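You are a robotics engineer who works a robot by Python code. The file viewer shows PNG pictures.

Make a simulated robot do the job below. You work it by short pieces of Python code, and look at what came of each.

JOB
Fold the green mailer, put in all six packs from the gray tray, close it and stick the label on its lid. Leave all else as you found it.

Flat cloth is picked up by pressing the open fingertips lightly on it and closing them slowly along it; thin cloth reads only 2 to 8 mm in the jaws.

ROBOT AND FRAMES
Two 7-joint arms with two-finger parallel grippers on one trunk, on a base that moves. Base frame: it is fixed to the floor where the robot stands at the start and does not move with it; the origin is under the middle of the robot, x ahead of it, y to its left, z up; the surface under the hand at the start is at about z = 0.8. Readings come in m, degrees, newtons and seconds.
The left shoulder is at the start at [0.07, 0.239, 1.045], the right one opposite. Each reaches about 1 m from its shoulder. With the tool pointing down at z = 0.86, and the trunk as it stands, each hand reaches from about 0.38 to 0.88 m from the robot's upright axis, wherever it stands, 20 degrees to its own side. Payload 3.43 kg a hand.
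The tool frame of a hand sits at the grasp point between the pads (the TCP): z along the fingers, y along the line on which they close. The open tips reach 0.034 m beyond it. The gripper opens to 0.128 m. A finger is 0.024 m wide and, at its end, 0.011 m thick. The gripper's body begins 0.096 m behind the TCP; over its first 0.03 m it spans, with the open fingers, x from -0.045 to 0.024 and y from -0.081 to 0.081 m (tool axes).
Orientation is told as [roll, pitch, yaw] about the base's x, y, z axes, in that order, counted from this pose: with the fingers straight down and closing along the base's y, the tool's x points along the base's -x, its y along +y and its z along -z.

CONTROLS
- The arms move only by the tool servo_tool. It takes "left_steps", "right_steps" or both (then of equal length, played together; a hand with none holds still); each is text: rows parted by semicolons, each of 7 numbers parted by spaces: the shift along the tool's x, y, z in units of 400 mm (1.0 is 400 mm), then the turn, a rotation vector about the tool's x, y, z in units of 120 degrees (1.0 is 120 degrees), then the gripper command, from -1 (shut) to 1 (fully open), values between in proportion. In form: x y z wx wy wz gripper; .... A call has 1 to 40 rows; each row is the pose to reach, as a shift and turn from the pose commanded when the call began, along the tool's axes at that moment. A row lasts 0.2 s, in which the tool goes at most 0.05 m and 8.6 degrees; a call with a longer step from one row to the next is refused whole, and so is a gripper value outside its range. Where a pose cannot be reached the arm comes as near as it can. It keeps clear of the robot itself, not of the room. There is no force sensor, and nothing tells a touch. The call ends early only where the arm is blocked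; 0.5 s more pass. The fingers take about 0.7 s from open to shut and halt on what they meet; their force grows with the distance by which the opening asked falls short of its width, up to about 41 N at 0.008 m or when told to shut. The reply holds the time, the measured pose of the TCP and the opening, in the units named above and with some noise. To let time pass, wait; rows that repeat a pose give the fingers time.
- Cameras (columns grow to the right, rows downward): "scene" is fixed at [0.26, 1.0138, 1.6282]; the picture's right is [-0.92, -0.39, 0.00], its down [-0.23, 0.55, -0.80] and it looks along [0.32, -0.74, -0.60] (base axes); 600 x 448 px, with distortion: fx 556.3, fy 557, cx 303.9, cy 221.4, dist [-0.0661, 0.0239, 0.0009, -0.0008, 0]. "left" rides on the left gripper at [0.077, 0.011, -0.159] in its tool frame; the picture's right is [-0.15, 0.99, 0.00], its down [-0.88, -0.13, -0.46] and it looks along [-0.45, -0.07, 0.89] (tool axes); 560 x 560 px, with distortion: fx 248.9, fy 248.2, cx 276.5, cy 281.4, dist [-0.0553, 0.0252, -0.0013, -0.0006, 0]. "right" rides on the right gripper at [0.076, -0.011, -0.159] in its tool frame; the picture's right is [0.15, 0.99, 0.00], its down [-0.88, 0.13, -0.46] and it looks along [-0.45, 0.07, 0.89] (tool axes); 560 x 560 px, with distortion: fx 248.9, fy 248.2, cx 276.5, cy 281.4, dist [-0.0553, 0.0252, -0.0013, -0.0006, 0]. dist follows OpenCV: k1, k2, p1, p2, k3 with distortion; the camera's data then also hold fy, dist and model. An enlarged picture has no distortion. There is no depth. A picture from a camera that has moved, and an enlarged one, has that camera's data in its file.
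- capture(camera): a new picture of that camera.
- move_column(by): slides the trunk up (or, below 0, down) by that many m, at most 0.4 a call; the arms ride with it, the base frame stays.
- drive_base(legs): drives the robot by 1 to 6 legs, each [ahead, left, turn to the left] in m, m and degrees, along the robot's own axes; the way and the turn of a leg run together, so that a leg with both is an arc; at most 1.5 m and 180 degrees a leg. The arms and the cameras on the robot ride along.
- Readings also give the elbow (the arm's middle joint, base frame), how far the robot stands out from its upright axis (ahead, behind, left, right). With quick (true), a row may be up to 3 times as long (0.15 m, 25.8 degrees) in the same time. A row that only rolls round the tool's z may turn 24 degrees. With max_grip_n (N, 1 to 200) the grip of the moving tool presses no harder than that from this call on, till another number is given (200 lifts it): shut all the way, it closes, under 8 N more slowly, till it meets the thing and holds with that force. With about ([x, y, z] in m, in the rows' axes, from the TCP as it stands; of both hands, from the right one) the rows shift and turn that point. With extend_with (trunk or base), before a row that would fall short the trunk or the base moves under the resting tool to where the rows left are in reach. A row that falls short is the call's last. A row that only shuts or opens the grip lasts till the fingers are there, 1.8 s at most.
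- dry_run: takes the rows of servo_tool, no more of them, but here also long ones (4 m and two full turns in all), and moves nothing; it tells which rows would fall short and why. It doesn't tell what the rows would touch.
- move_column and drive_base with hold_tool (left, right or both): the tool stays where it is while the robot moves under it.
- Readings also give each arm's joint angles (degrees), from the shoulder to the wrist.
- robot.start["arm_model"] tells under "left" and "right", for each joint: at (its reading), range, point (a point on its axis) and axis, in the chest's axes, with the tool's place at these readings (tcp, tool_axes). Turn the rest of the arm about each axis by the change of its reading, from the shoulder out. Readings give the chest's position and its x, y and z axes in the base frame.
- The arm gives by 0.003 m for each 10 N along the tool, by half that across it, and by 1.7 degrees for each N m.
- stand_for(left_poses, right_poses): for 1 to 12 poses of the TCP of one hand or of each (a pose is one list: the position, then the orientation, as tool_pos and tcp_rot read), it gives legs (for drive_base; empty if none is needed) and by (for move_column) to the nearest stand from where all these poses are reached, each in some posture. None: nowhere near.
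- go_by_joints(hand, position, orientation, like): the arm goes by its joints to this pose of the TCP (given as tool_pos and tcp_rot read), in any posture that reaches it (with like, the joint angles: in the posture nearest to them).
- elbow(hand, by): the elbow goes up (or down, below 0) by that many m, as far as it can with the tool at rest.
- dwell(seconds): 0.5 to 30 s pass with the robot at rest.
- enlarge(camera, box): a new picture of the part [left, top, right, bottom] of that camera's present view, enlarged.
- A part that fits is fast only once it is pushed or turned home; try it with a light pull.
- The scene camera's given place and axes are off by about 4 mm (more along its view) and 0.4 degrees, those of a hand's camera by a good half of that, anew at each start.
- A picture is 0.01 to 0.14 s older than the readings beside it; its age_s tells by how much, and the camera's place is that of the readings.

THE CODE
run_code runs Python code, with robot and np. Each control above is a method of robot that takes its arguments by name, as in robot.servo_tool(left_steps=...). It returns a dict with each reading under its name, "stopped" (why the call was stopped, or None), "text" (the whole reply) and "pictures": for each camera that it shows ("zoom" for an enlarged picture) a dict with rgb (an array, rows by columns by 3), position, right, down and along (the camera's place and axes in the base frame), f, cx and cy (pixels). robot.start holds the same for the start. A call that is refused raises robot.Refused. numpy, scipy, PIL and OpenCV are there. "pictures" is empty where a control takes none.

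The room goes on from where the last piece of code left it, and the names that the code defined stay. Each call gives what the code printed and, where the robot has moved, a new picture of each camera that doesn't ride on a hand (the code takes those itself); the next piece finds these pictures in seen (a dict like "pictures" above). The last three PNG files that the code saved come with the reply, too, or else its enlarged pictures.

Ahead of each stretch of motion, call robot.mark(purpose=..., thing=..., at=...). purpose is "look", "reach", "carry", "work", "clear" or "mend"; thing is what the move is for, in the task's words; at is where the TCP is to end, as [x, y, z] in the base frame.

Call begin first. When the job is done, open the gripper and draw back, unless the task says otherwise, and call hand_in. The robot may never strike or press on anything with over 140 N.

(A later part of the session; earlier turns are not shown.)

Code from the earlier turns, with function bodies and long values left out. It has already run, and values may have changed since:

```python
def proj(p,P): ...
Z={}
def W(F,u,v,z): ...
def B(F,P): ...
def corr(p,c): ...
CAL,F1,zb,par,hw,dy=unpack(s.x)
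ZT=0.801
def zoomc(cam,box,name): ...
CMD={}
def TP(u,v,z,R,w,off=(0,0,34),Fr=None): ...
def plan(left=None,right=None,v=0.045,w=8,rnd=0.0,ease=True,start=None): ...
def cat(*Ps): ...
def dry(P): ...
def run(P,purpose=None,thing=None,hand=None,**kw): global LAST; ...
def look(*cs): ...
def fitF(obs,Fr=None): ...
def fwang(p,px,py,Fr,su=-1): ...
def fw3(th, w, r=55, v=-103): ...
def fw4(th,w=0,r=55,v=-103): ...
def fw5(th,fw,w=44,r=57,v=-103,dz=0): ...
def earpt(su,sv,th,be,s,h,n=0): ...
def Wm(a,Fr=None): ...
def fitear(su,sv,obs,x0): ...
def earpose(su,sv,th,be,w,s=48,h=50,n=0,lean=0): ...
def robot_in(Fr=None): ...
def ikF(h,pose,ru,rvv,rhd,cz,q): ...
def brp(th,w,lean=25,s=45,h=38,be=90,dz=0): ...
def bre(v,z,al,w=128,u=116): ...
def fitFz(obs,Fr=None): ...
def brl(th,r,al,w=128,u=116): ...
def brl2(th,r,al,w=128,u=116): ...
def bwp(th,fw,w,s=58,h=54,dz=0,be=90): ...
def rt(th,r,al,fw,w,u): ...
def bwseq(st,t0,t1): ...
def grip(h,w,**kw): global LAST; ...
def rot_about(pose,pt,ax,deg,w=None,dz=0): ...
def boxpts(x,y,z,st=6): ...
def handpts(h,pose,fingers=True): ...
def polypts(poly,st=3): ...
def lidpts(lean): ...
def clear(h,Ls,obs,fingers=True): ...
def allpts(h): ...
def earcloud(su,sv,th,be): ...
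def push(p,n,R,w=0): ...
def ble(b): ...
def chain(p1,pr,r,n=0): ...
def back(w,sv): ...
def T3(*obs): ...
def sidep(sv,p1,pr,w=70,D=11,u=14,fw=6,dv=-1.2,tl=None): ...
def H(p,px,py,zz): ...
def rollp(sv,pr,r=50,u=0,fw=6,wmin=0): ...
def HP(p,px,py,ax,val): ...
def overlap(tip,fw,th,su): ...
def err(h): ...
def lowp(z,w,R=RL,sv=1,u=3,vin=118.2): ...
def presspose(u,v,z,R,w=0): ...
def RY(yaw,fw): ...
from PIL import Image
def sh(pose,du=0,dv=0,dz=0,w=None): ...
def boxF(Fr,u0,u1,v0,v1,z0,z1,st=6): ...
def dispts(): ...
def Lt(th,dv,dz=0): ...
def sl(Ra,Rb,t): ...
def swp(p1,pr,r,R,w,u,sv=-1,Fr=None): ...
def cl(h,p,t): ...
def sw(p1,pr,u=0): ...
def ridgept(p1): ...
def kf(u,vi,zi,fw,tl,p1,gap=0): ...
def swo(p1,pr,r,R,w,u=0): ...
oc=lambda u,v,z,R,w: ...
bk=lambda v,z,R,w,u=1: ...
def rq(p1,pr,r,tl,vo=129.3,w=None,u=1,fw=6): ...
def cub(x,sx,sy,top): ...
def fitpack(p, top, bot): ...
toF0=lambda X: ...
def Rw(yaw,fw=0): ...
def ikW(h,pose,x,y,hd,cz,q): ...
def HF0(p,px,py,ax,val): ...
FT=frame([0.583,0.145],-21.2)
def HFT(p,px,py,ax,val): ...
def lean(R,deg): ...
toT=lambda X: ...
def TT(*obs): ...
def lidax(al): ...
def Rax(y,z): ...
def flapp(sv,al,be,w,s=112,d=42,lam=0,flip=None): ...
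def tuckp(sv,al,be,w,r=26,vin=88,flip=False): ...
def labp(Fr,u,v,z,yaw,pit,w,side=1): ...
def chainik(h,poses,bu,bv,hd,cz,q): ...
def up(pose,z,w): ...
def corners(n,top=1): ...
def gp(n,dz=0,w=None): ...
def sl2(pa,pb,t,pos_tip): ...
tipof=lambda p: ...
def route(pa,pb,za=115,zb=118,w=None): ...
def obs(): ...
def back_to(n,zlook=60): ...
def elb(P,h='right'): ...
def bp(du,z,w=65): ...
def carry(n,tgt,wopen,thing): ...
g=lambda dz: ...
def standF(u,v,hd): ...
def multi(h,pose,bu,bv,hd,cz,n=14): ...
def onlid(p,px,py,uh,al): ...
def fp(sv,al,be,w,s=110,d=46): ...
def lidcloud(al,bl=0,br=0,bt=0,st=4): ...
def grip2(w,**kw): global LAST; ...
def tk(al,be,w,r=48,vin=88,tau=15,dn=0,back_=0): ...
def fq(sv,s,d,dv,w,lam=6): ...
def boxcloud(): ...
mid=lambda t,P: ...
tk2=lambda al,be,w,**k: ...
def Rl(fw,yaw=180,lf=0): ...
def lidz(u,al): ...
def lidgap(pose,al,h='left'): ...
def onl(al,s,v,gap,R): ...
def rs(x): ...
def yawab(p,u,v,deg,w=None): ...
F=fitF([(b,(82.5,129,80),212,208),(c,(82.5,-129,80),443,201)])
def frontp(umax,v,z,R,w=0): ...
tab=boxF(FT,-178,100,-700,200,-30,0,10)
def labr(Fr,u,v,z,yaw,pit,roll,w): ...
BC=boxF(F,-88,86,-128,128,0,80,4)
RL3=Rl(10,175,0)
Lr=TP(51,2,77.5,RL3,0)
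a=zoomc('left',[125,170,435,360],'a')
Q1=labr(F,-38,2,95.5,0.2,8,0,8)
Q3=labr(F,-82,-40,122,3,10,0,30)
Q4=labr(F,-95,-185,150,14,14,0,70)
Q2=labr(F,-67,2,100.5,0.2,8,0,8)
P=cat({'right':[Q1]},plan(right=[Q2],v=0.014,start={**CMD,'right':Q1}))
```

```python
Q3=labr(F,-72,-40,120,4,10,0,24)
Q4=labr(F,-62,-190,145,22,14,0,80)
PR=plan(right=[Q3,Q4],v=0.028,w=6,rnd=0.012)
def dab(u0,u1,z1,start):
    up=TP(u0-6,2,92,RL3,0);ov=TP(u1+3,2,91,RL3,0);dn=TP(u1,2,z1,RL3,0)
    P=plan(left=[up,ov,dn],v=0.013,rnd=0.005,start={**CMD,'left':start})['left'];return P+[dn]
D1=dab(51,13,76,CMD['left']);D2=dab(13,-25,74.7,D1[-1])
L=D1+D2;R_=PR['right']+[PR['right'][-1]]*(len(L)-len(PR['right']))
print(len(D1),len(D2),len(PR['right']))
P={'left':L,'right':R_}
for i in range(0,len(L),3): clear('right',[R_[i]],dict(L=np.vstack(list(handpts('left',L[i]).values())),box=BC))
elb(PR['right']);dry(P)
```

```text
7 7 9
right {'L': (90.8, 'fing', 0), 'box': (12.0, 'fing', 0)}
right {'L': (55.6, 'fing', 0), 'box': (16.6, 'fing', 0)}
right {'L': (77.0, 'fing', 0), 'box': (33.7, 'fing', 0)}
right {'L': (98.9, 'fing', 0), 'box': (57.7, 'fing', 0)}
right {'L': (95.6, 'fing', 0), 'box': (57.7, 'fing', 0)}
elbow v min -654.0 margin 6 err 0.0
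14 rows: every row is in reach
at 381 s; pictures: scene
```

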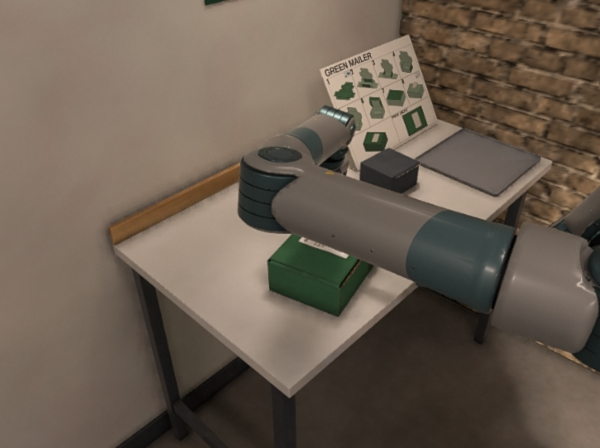

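```python
def dab(u0,u1,z1):
    d=u1-u0
    return [TP(u0,2,84,RL3,0),TP(u0+.1*d,2,92,RL3,0),TP(u0+.5*d,2,96,RL3,0),TP(u0+.9*d,2,93,RL3,0),TP(u1,2,86,RL3,0),TP(u1,2,80,RL3,0),TP(u1,2,z1,RL3,0)]
D1=dab(51,13,75.5);n=len(PR['right'])
P={'left':D1+[D1[-1]]*(n-len(D1)),'right':PR['right']}
run(P,'work','label',hand='left')
pc=look('right','left')
uv,_=proj(pc['right'],np.array([W(F,u/1e3,v/1e3,ZT+.078) for u in (-65,65) for v in (-45,45)]));print(np.round(uv))
m=uv.mean(0);zoomc('right',[int(m[0]-60),int(m[1]-60),int(m[0]+60),int(m[1]+60)],'b')
zoomc('scene',[255,195,405,325],'zs')
```

```text
left tip [11.5  1.5 79.3] err [-1.6 -0.4  3.8] [-0.1 -0.2  0. ] w 0.0 [  92   10 -104   91  -99   76   87]
right tip [ -62.  -192.5  144.8] err [-0.1 -2.5 -0.2] [ 0.1  0.  -0.1] w 79.6 [ 28  69 -58 132 -17 -28 -10]
[[302. 338.]
 [285. 365.]
 [283. 267.]
 [272. 299.]]
at 384 s; pictures: scene, left.png, b.png, zs.png
```

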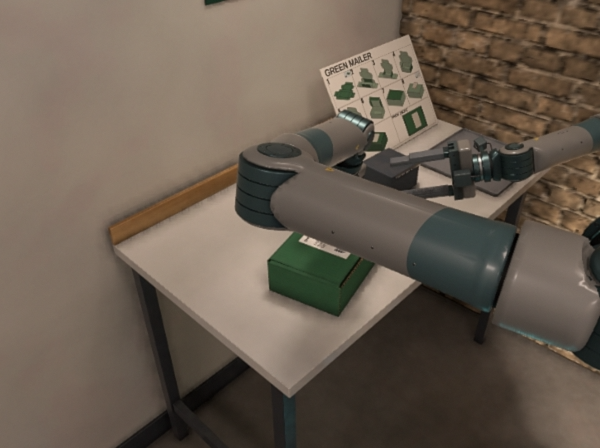

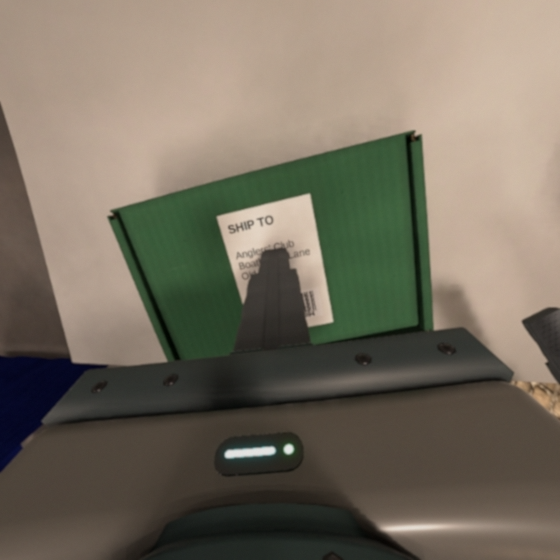

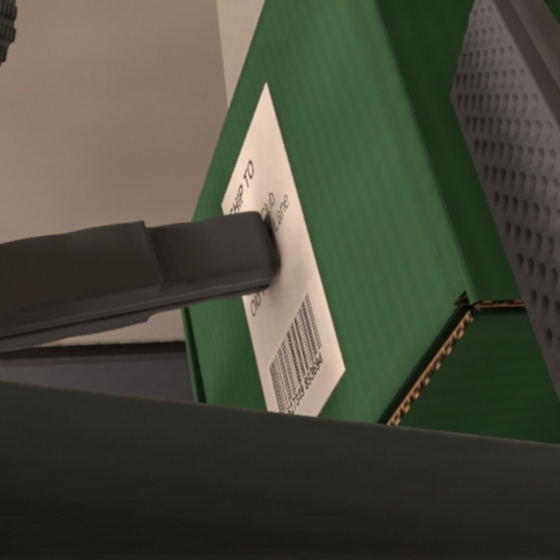

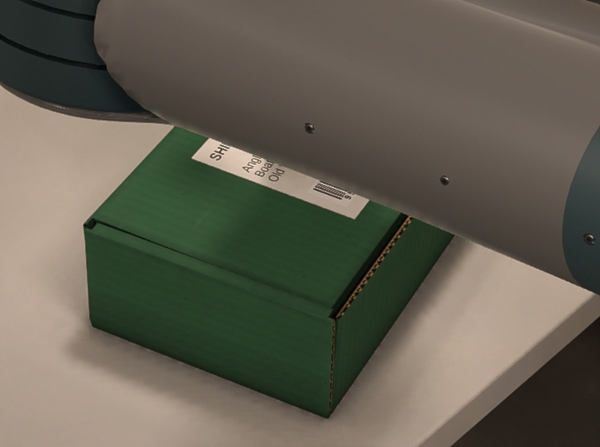

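```python
run({'left':dab(13,-26,74.3)+[TP(-26,2,74.3,RL3,0)]},'work','label',hand='left')
pc=look('right','left')
zoomc('right',[int(m[0]-60),int(m[1]-60),int(m[0]+60),int(m[1]+60)],'b')
zoomc('scene',[255,195,405,325],'zs')
```

```text
left tip [-27.2   0.5  79.2] err [-1.4 -1.4  4.8] [-0.1 -0.3 -0.1] w 0.0 [  92   10 -104   98 -101   77   94]
right tip [ -63.2 -191.2  145.7] err [-1.2 -1.2  0.7] [ 0.1  0.  -0.1] w 79.6 [ 28  69 -58 132 -17 -28 -10]
at 386 s; pictures: scene, left.png, b.png, zs.png
```

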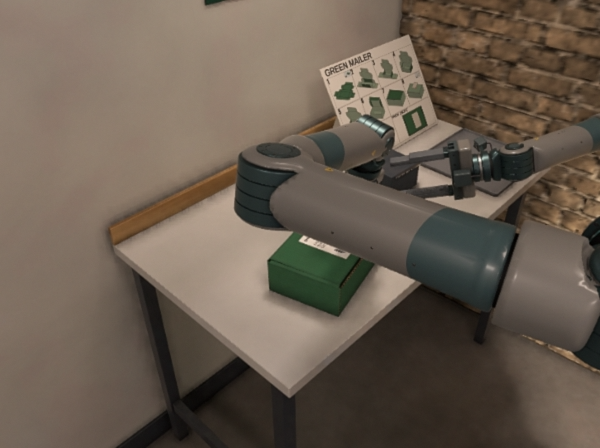

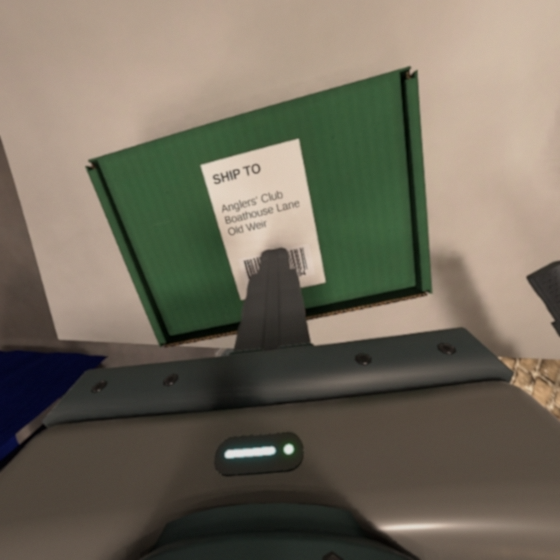

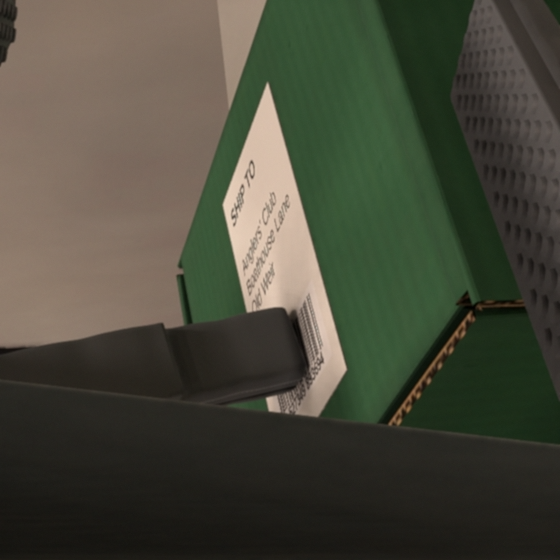

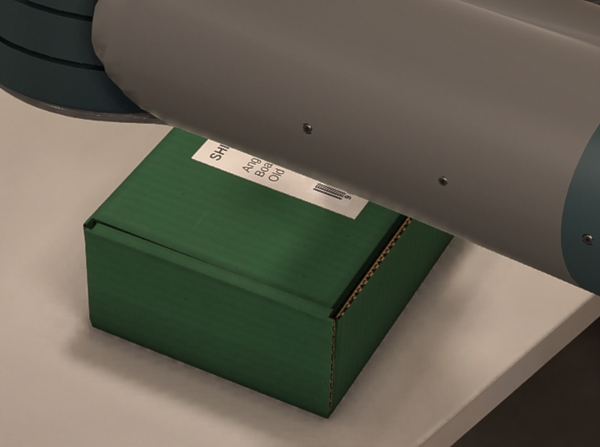

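```python
pz=corr(robot.enlarge(camera='right',box=[245,170,345,270])['pictures']['zoom'],CAL['right'])
def moved(p,pose):
    p0=CMD['right'];Rr=pose[1]@p0[1].T;q=dict(p)
    q['position']=pose[0]+Rr@(np.array(p['position'])-p0[0])
    for k in ('right','down','along'): q[k]=Rr@np.array(p[k])
    return q
q1=moved(pz,labr(F,-37.9,1.3,92.8,0.2,8,0,0))
for px in [(210,143),(248,180),(221,215),(231,272)]: print(px,HP(q1,*px,1,-37.5))
q2=moved(pz,labr(F,-35.4,0.5,129,0,8,0,0))
for px in [(330,164),(270,188),(222,217),(231,268)]: print(px,HP(q2,*px,1,-38.3))
q3=moved(pz,labr(F,-66.4,1.2,101,0.2,8,0,0))
for px in [(219,126),(262,160),(297,198),(361,246)]: print(px,HP(q3,*px,1,-37.5))
```

```text
(210, 143) [ 51.7 -37.5  80.6]
(248, 180) [ 12.7 -37.5  80.3]
(221, 215) [-22.4 -37.5  91. ]
(231, 272) [-59.3 -37.5  96. ]
(330, 164) [ 49.2 -38.3  93.3]
(270, 188) [ 10.7 -38.3 113.4]
(222, 217) [-21.3 -38.3 127.3]
(231, 268) [-55.  -38.3 131.9]
(219, 126) [ 51.8 -37.5  82.1]
(262, 160) [ 10.3 -37.5  80.8]
(297, 198) [-27.1 -37.5  82.2]
(361, 246) [-61.  -37.5  80.2]
at 386 s; pictures: 941_zoom.png
```

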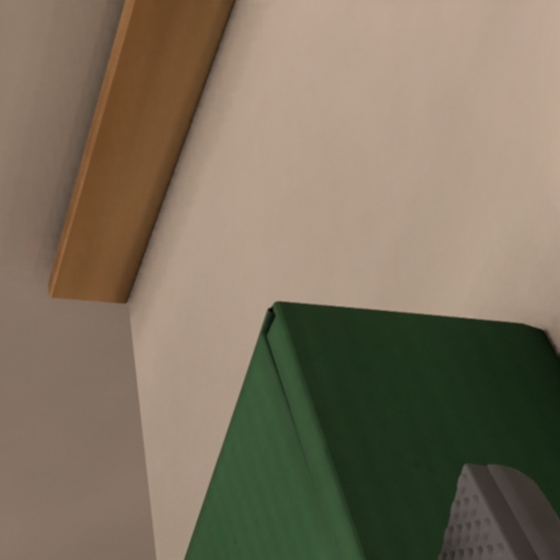

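```python
La=TP(-26,2,100,RL3,0);Lb=TP(-40,55,215,Rl(12,168,0),110)
P=plan(left=[La,Lb],v=0.025,rnd=0.012)
dry(P)
run(P,'clear','label',hand='left')
pc=look('right','left')
zoomc('right',[int(m[0]-60),int(m[1]-60),int(m[0]+60),int(m[1]+60)],'b')
zoomc('scene',[255,195,405,325],'zs')
uv,_=proj(pc['left'],np.array([W(F,u/1e3,v/1e3,ZT+.078) for u in (-100,100) for v in (-140,140)]))
lo=uv.min(0).astype(int);hi=uv.max(0).astype(int);zoomc('left',[int(lo[0]),int(lo[1]),int(hi[0]),int(hi[1])],'a')
```

```text
8 rows: every row is in reach
left tip [-43.3  53.3 214.7] err [-3.4 -1.7 -0.4] [-0.2 -0.1  0.2] w 110.0 [104  18 -97 109 -91  85  88]
right tip [ -62.8 -190.8  145.3] err [-0.8 -0.7  0.3] [ 0.1  0.  -0.1] w 79.6 [ 28  69 -58 132 -17 -28 -10]
at 388 s; pictures: scene, b.png, zs.png, a.png
```

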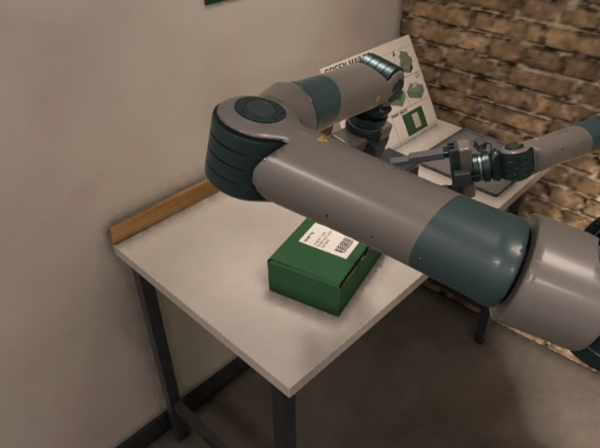

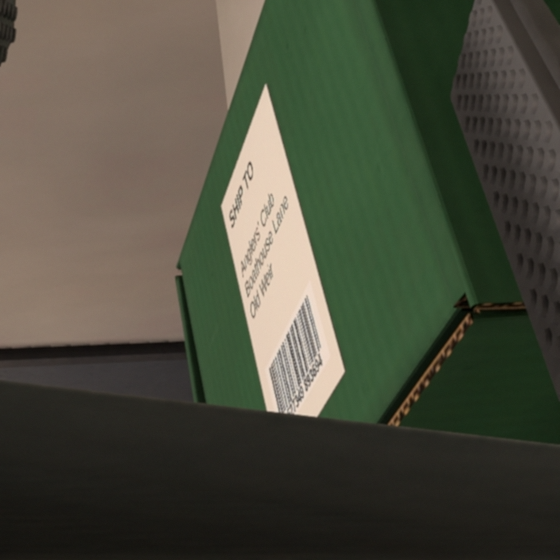

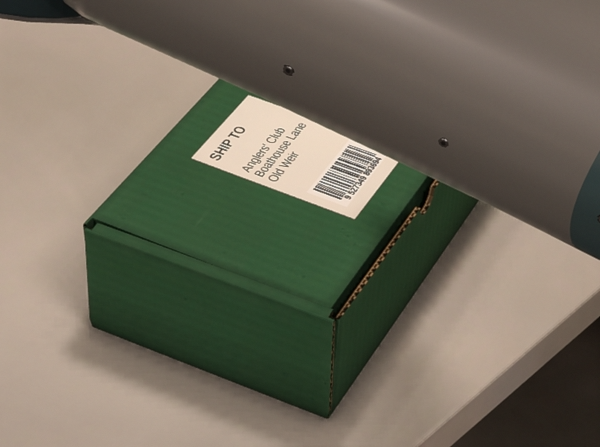

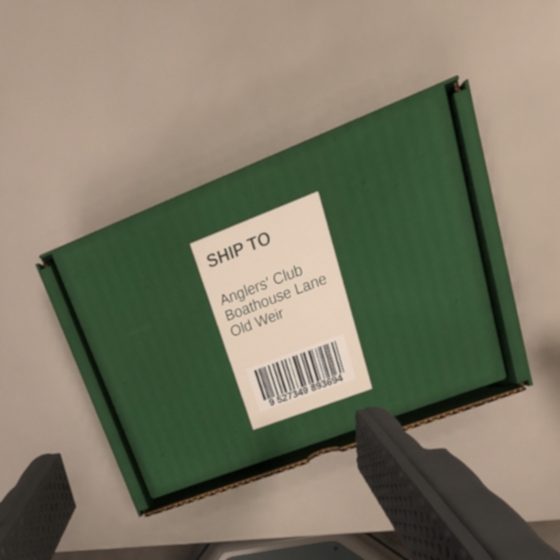

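```python
Q5=labr(F,-50,-265,235,25,30,0,115)
P=plan(right=[Q5],v=0.03,w=6)
clear('right',P['right'],dict(box=BC,L=allpts('left'),D=boxF(FT,61,185,-445,-323,0,72,3),card=obs()['card'],wall=obs()['wall']));elb(P['right']);dry(P)
run(P,'clear','green mailer',hand='right')
pc=look('right')
a=Z['a']
Lb_=[H(a,190,243,79.5),H(a,318,191,79.5),H(a,372,388,76.5),H(a,253,429,76.5)];Ld_=[H(a,52,254,80.5),H(a,445,84,80.5),H(a,506,382,75.5),H(a,150,499,75.5)]
print('label',np.round(Lb_),np.mean(Lb_,0),'lid',np.round(Ld_),np.mean(Ld_,0))
s0=robot.start['pictures']['scene']['rgb'];s1=robot.capture(camera='scene')['pictures']['scene']['rgb']
Image.fromarray(np.hstack([s0,s1])).save('cmp.png')
zoomc('scene',[340,100,570,230],'zs')
```

```text
right {'box': (78.4, 'fing', 0), 'L': (172.8, 'fing', 0), 'D': (94.6, 'fing', 1), 'card': (182.1, 'fing', 5), 'wall': (341.5, 'cam', 5)}
elbow v min -690.0 margin 12 err 0.0
6 rows: every row is in reach
left tip [-42.9  53.5 214.9] err [-2.9 -1.5 -0.2] [-0.  -0.1  0.2] w 110.0 [104  18 -97 109 -91  85  88]
right tip [ -50.9 -267.1  234.8] err [-0.9 -2.1 -0.2] [-0.  0. -0.] w 117.5 [ 72  81 -79 129  58 -30 -61]
label [[ 56.  38.]
 [ 56. -38.]
 [-59. -38.]
 [-58.  38.]] [-1.2   -0.125] lid [[  79.  116.]
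 [  80. -114.]
 [ -82. -114.]
 [ -80.  118.]] [-0.625  1.45 ]
at 390 s; pictures: scene, right.png, cmp.png, zs.png
```

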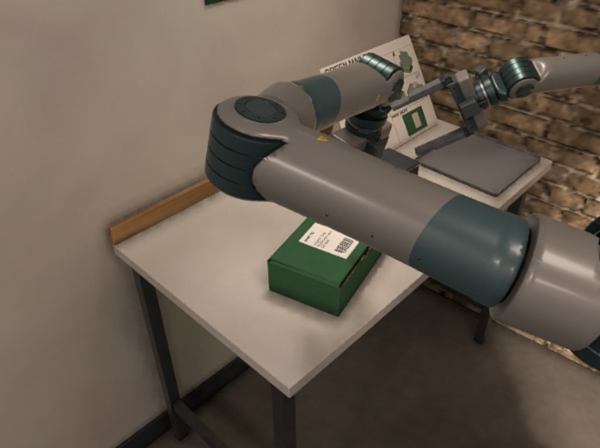

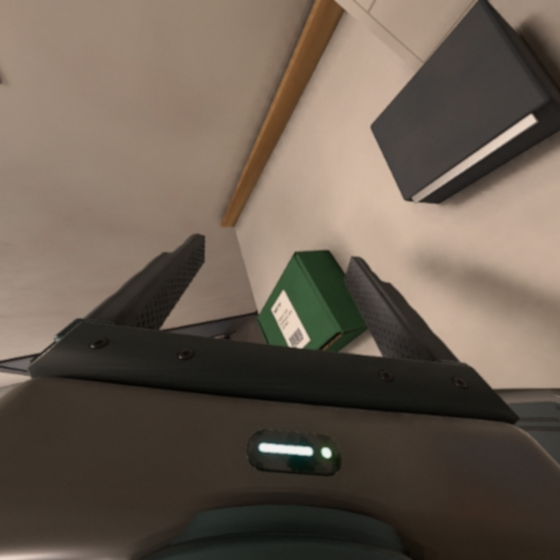

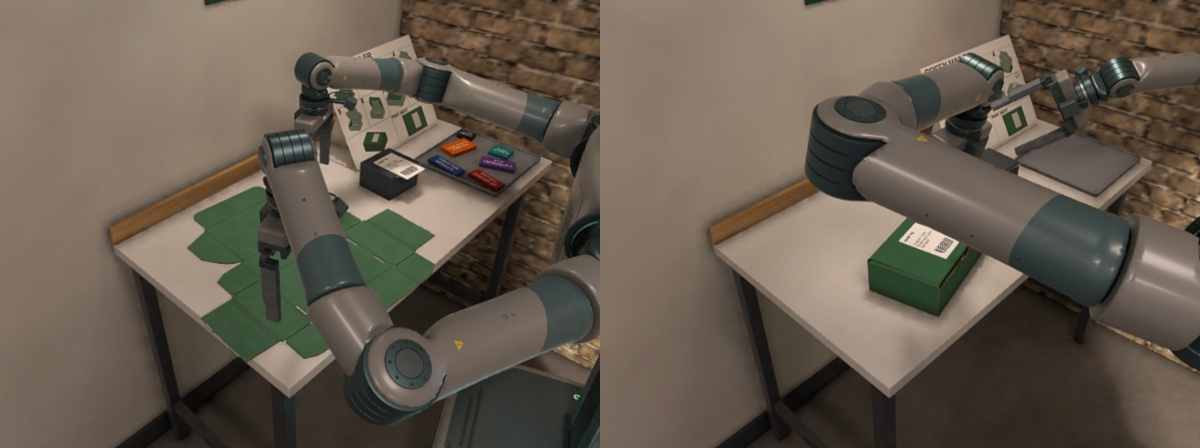

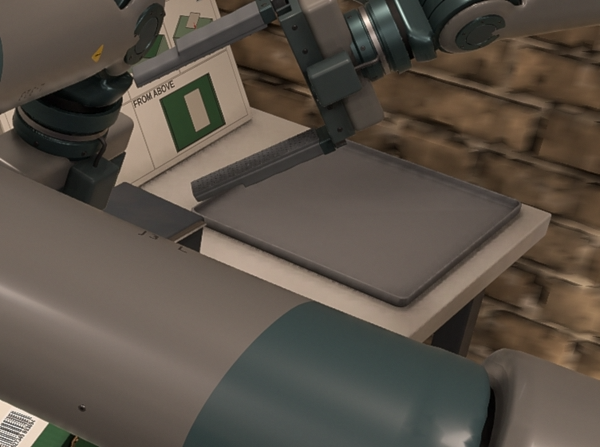

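Request:
hand_in()

```text
Handed in.
```

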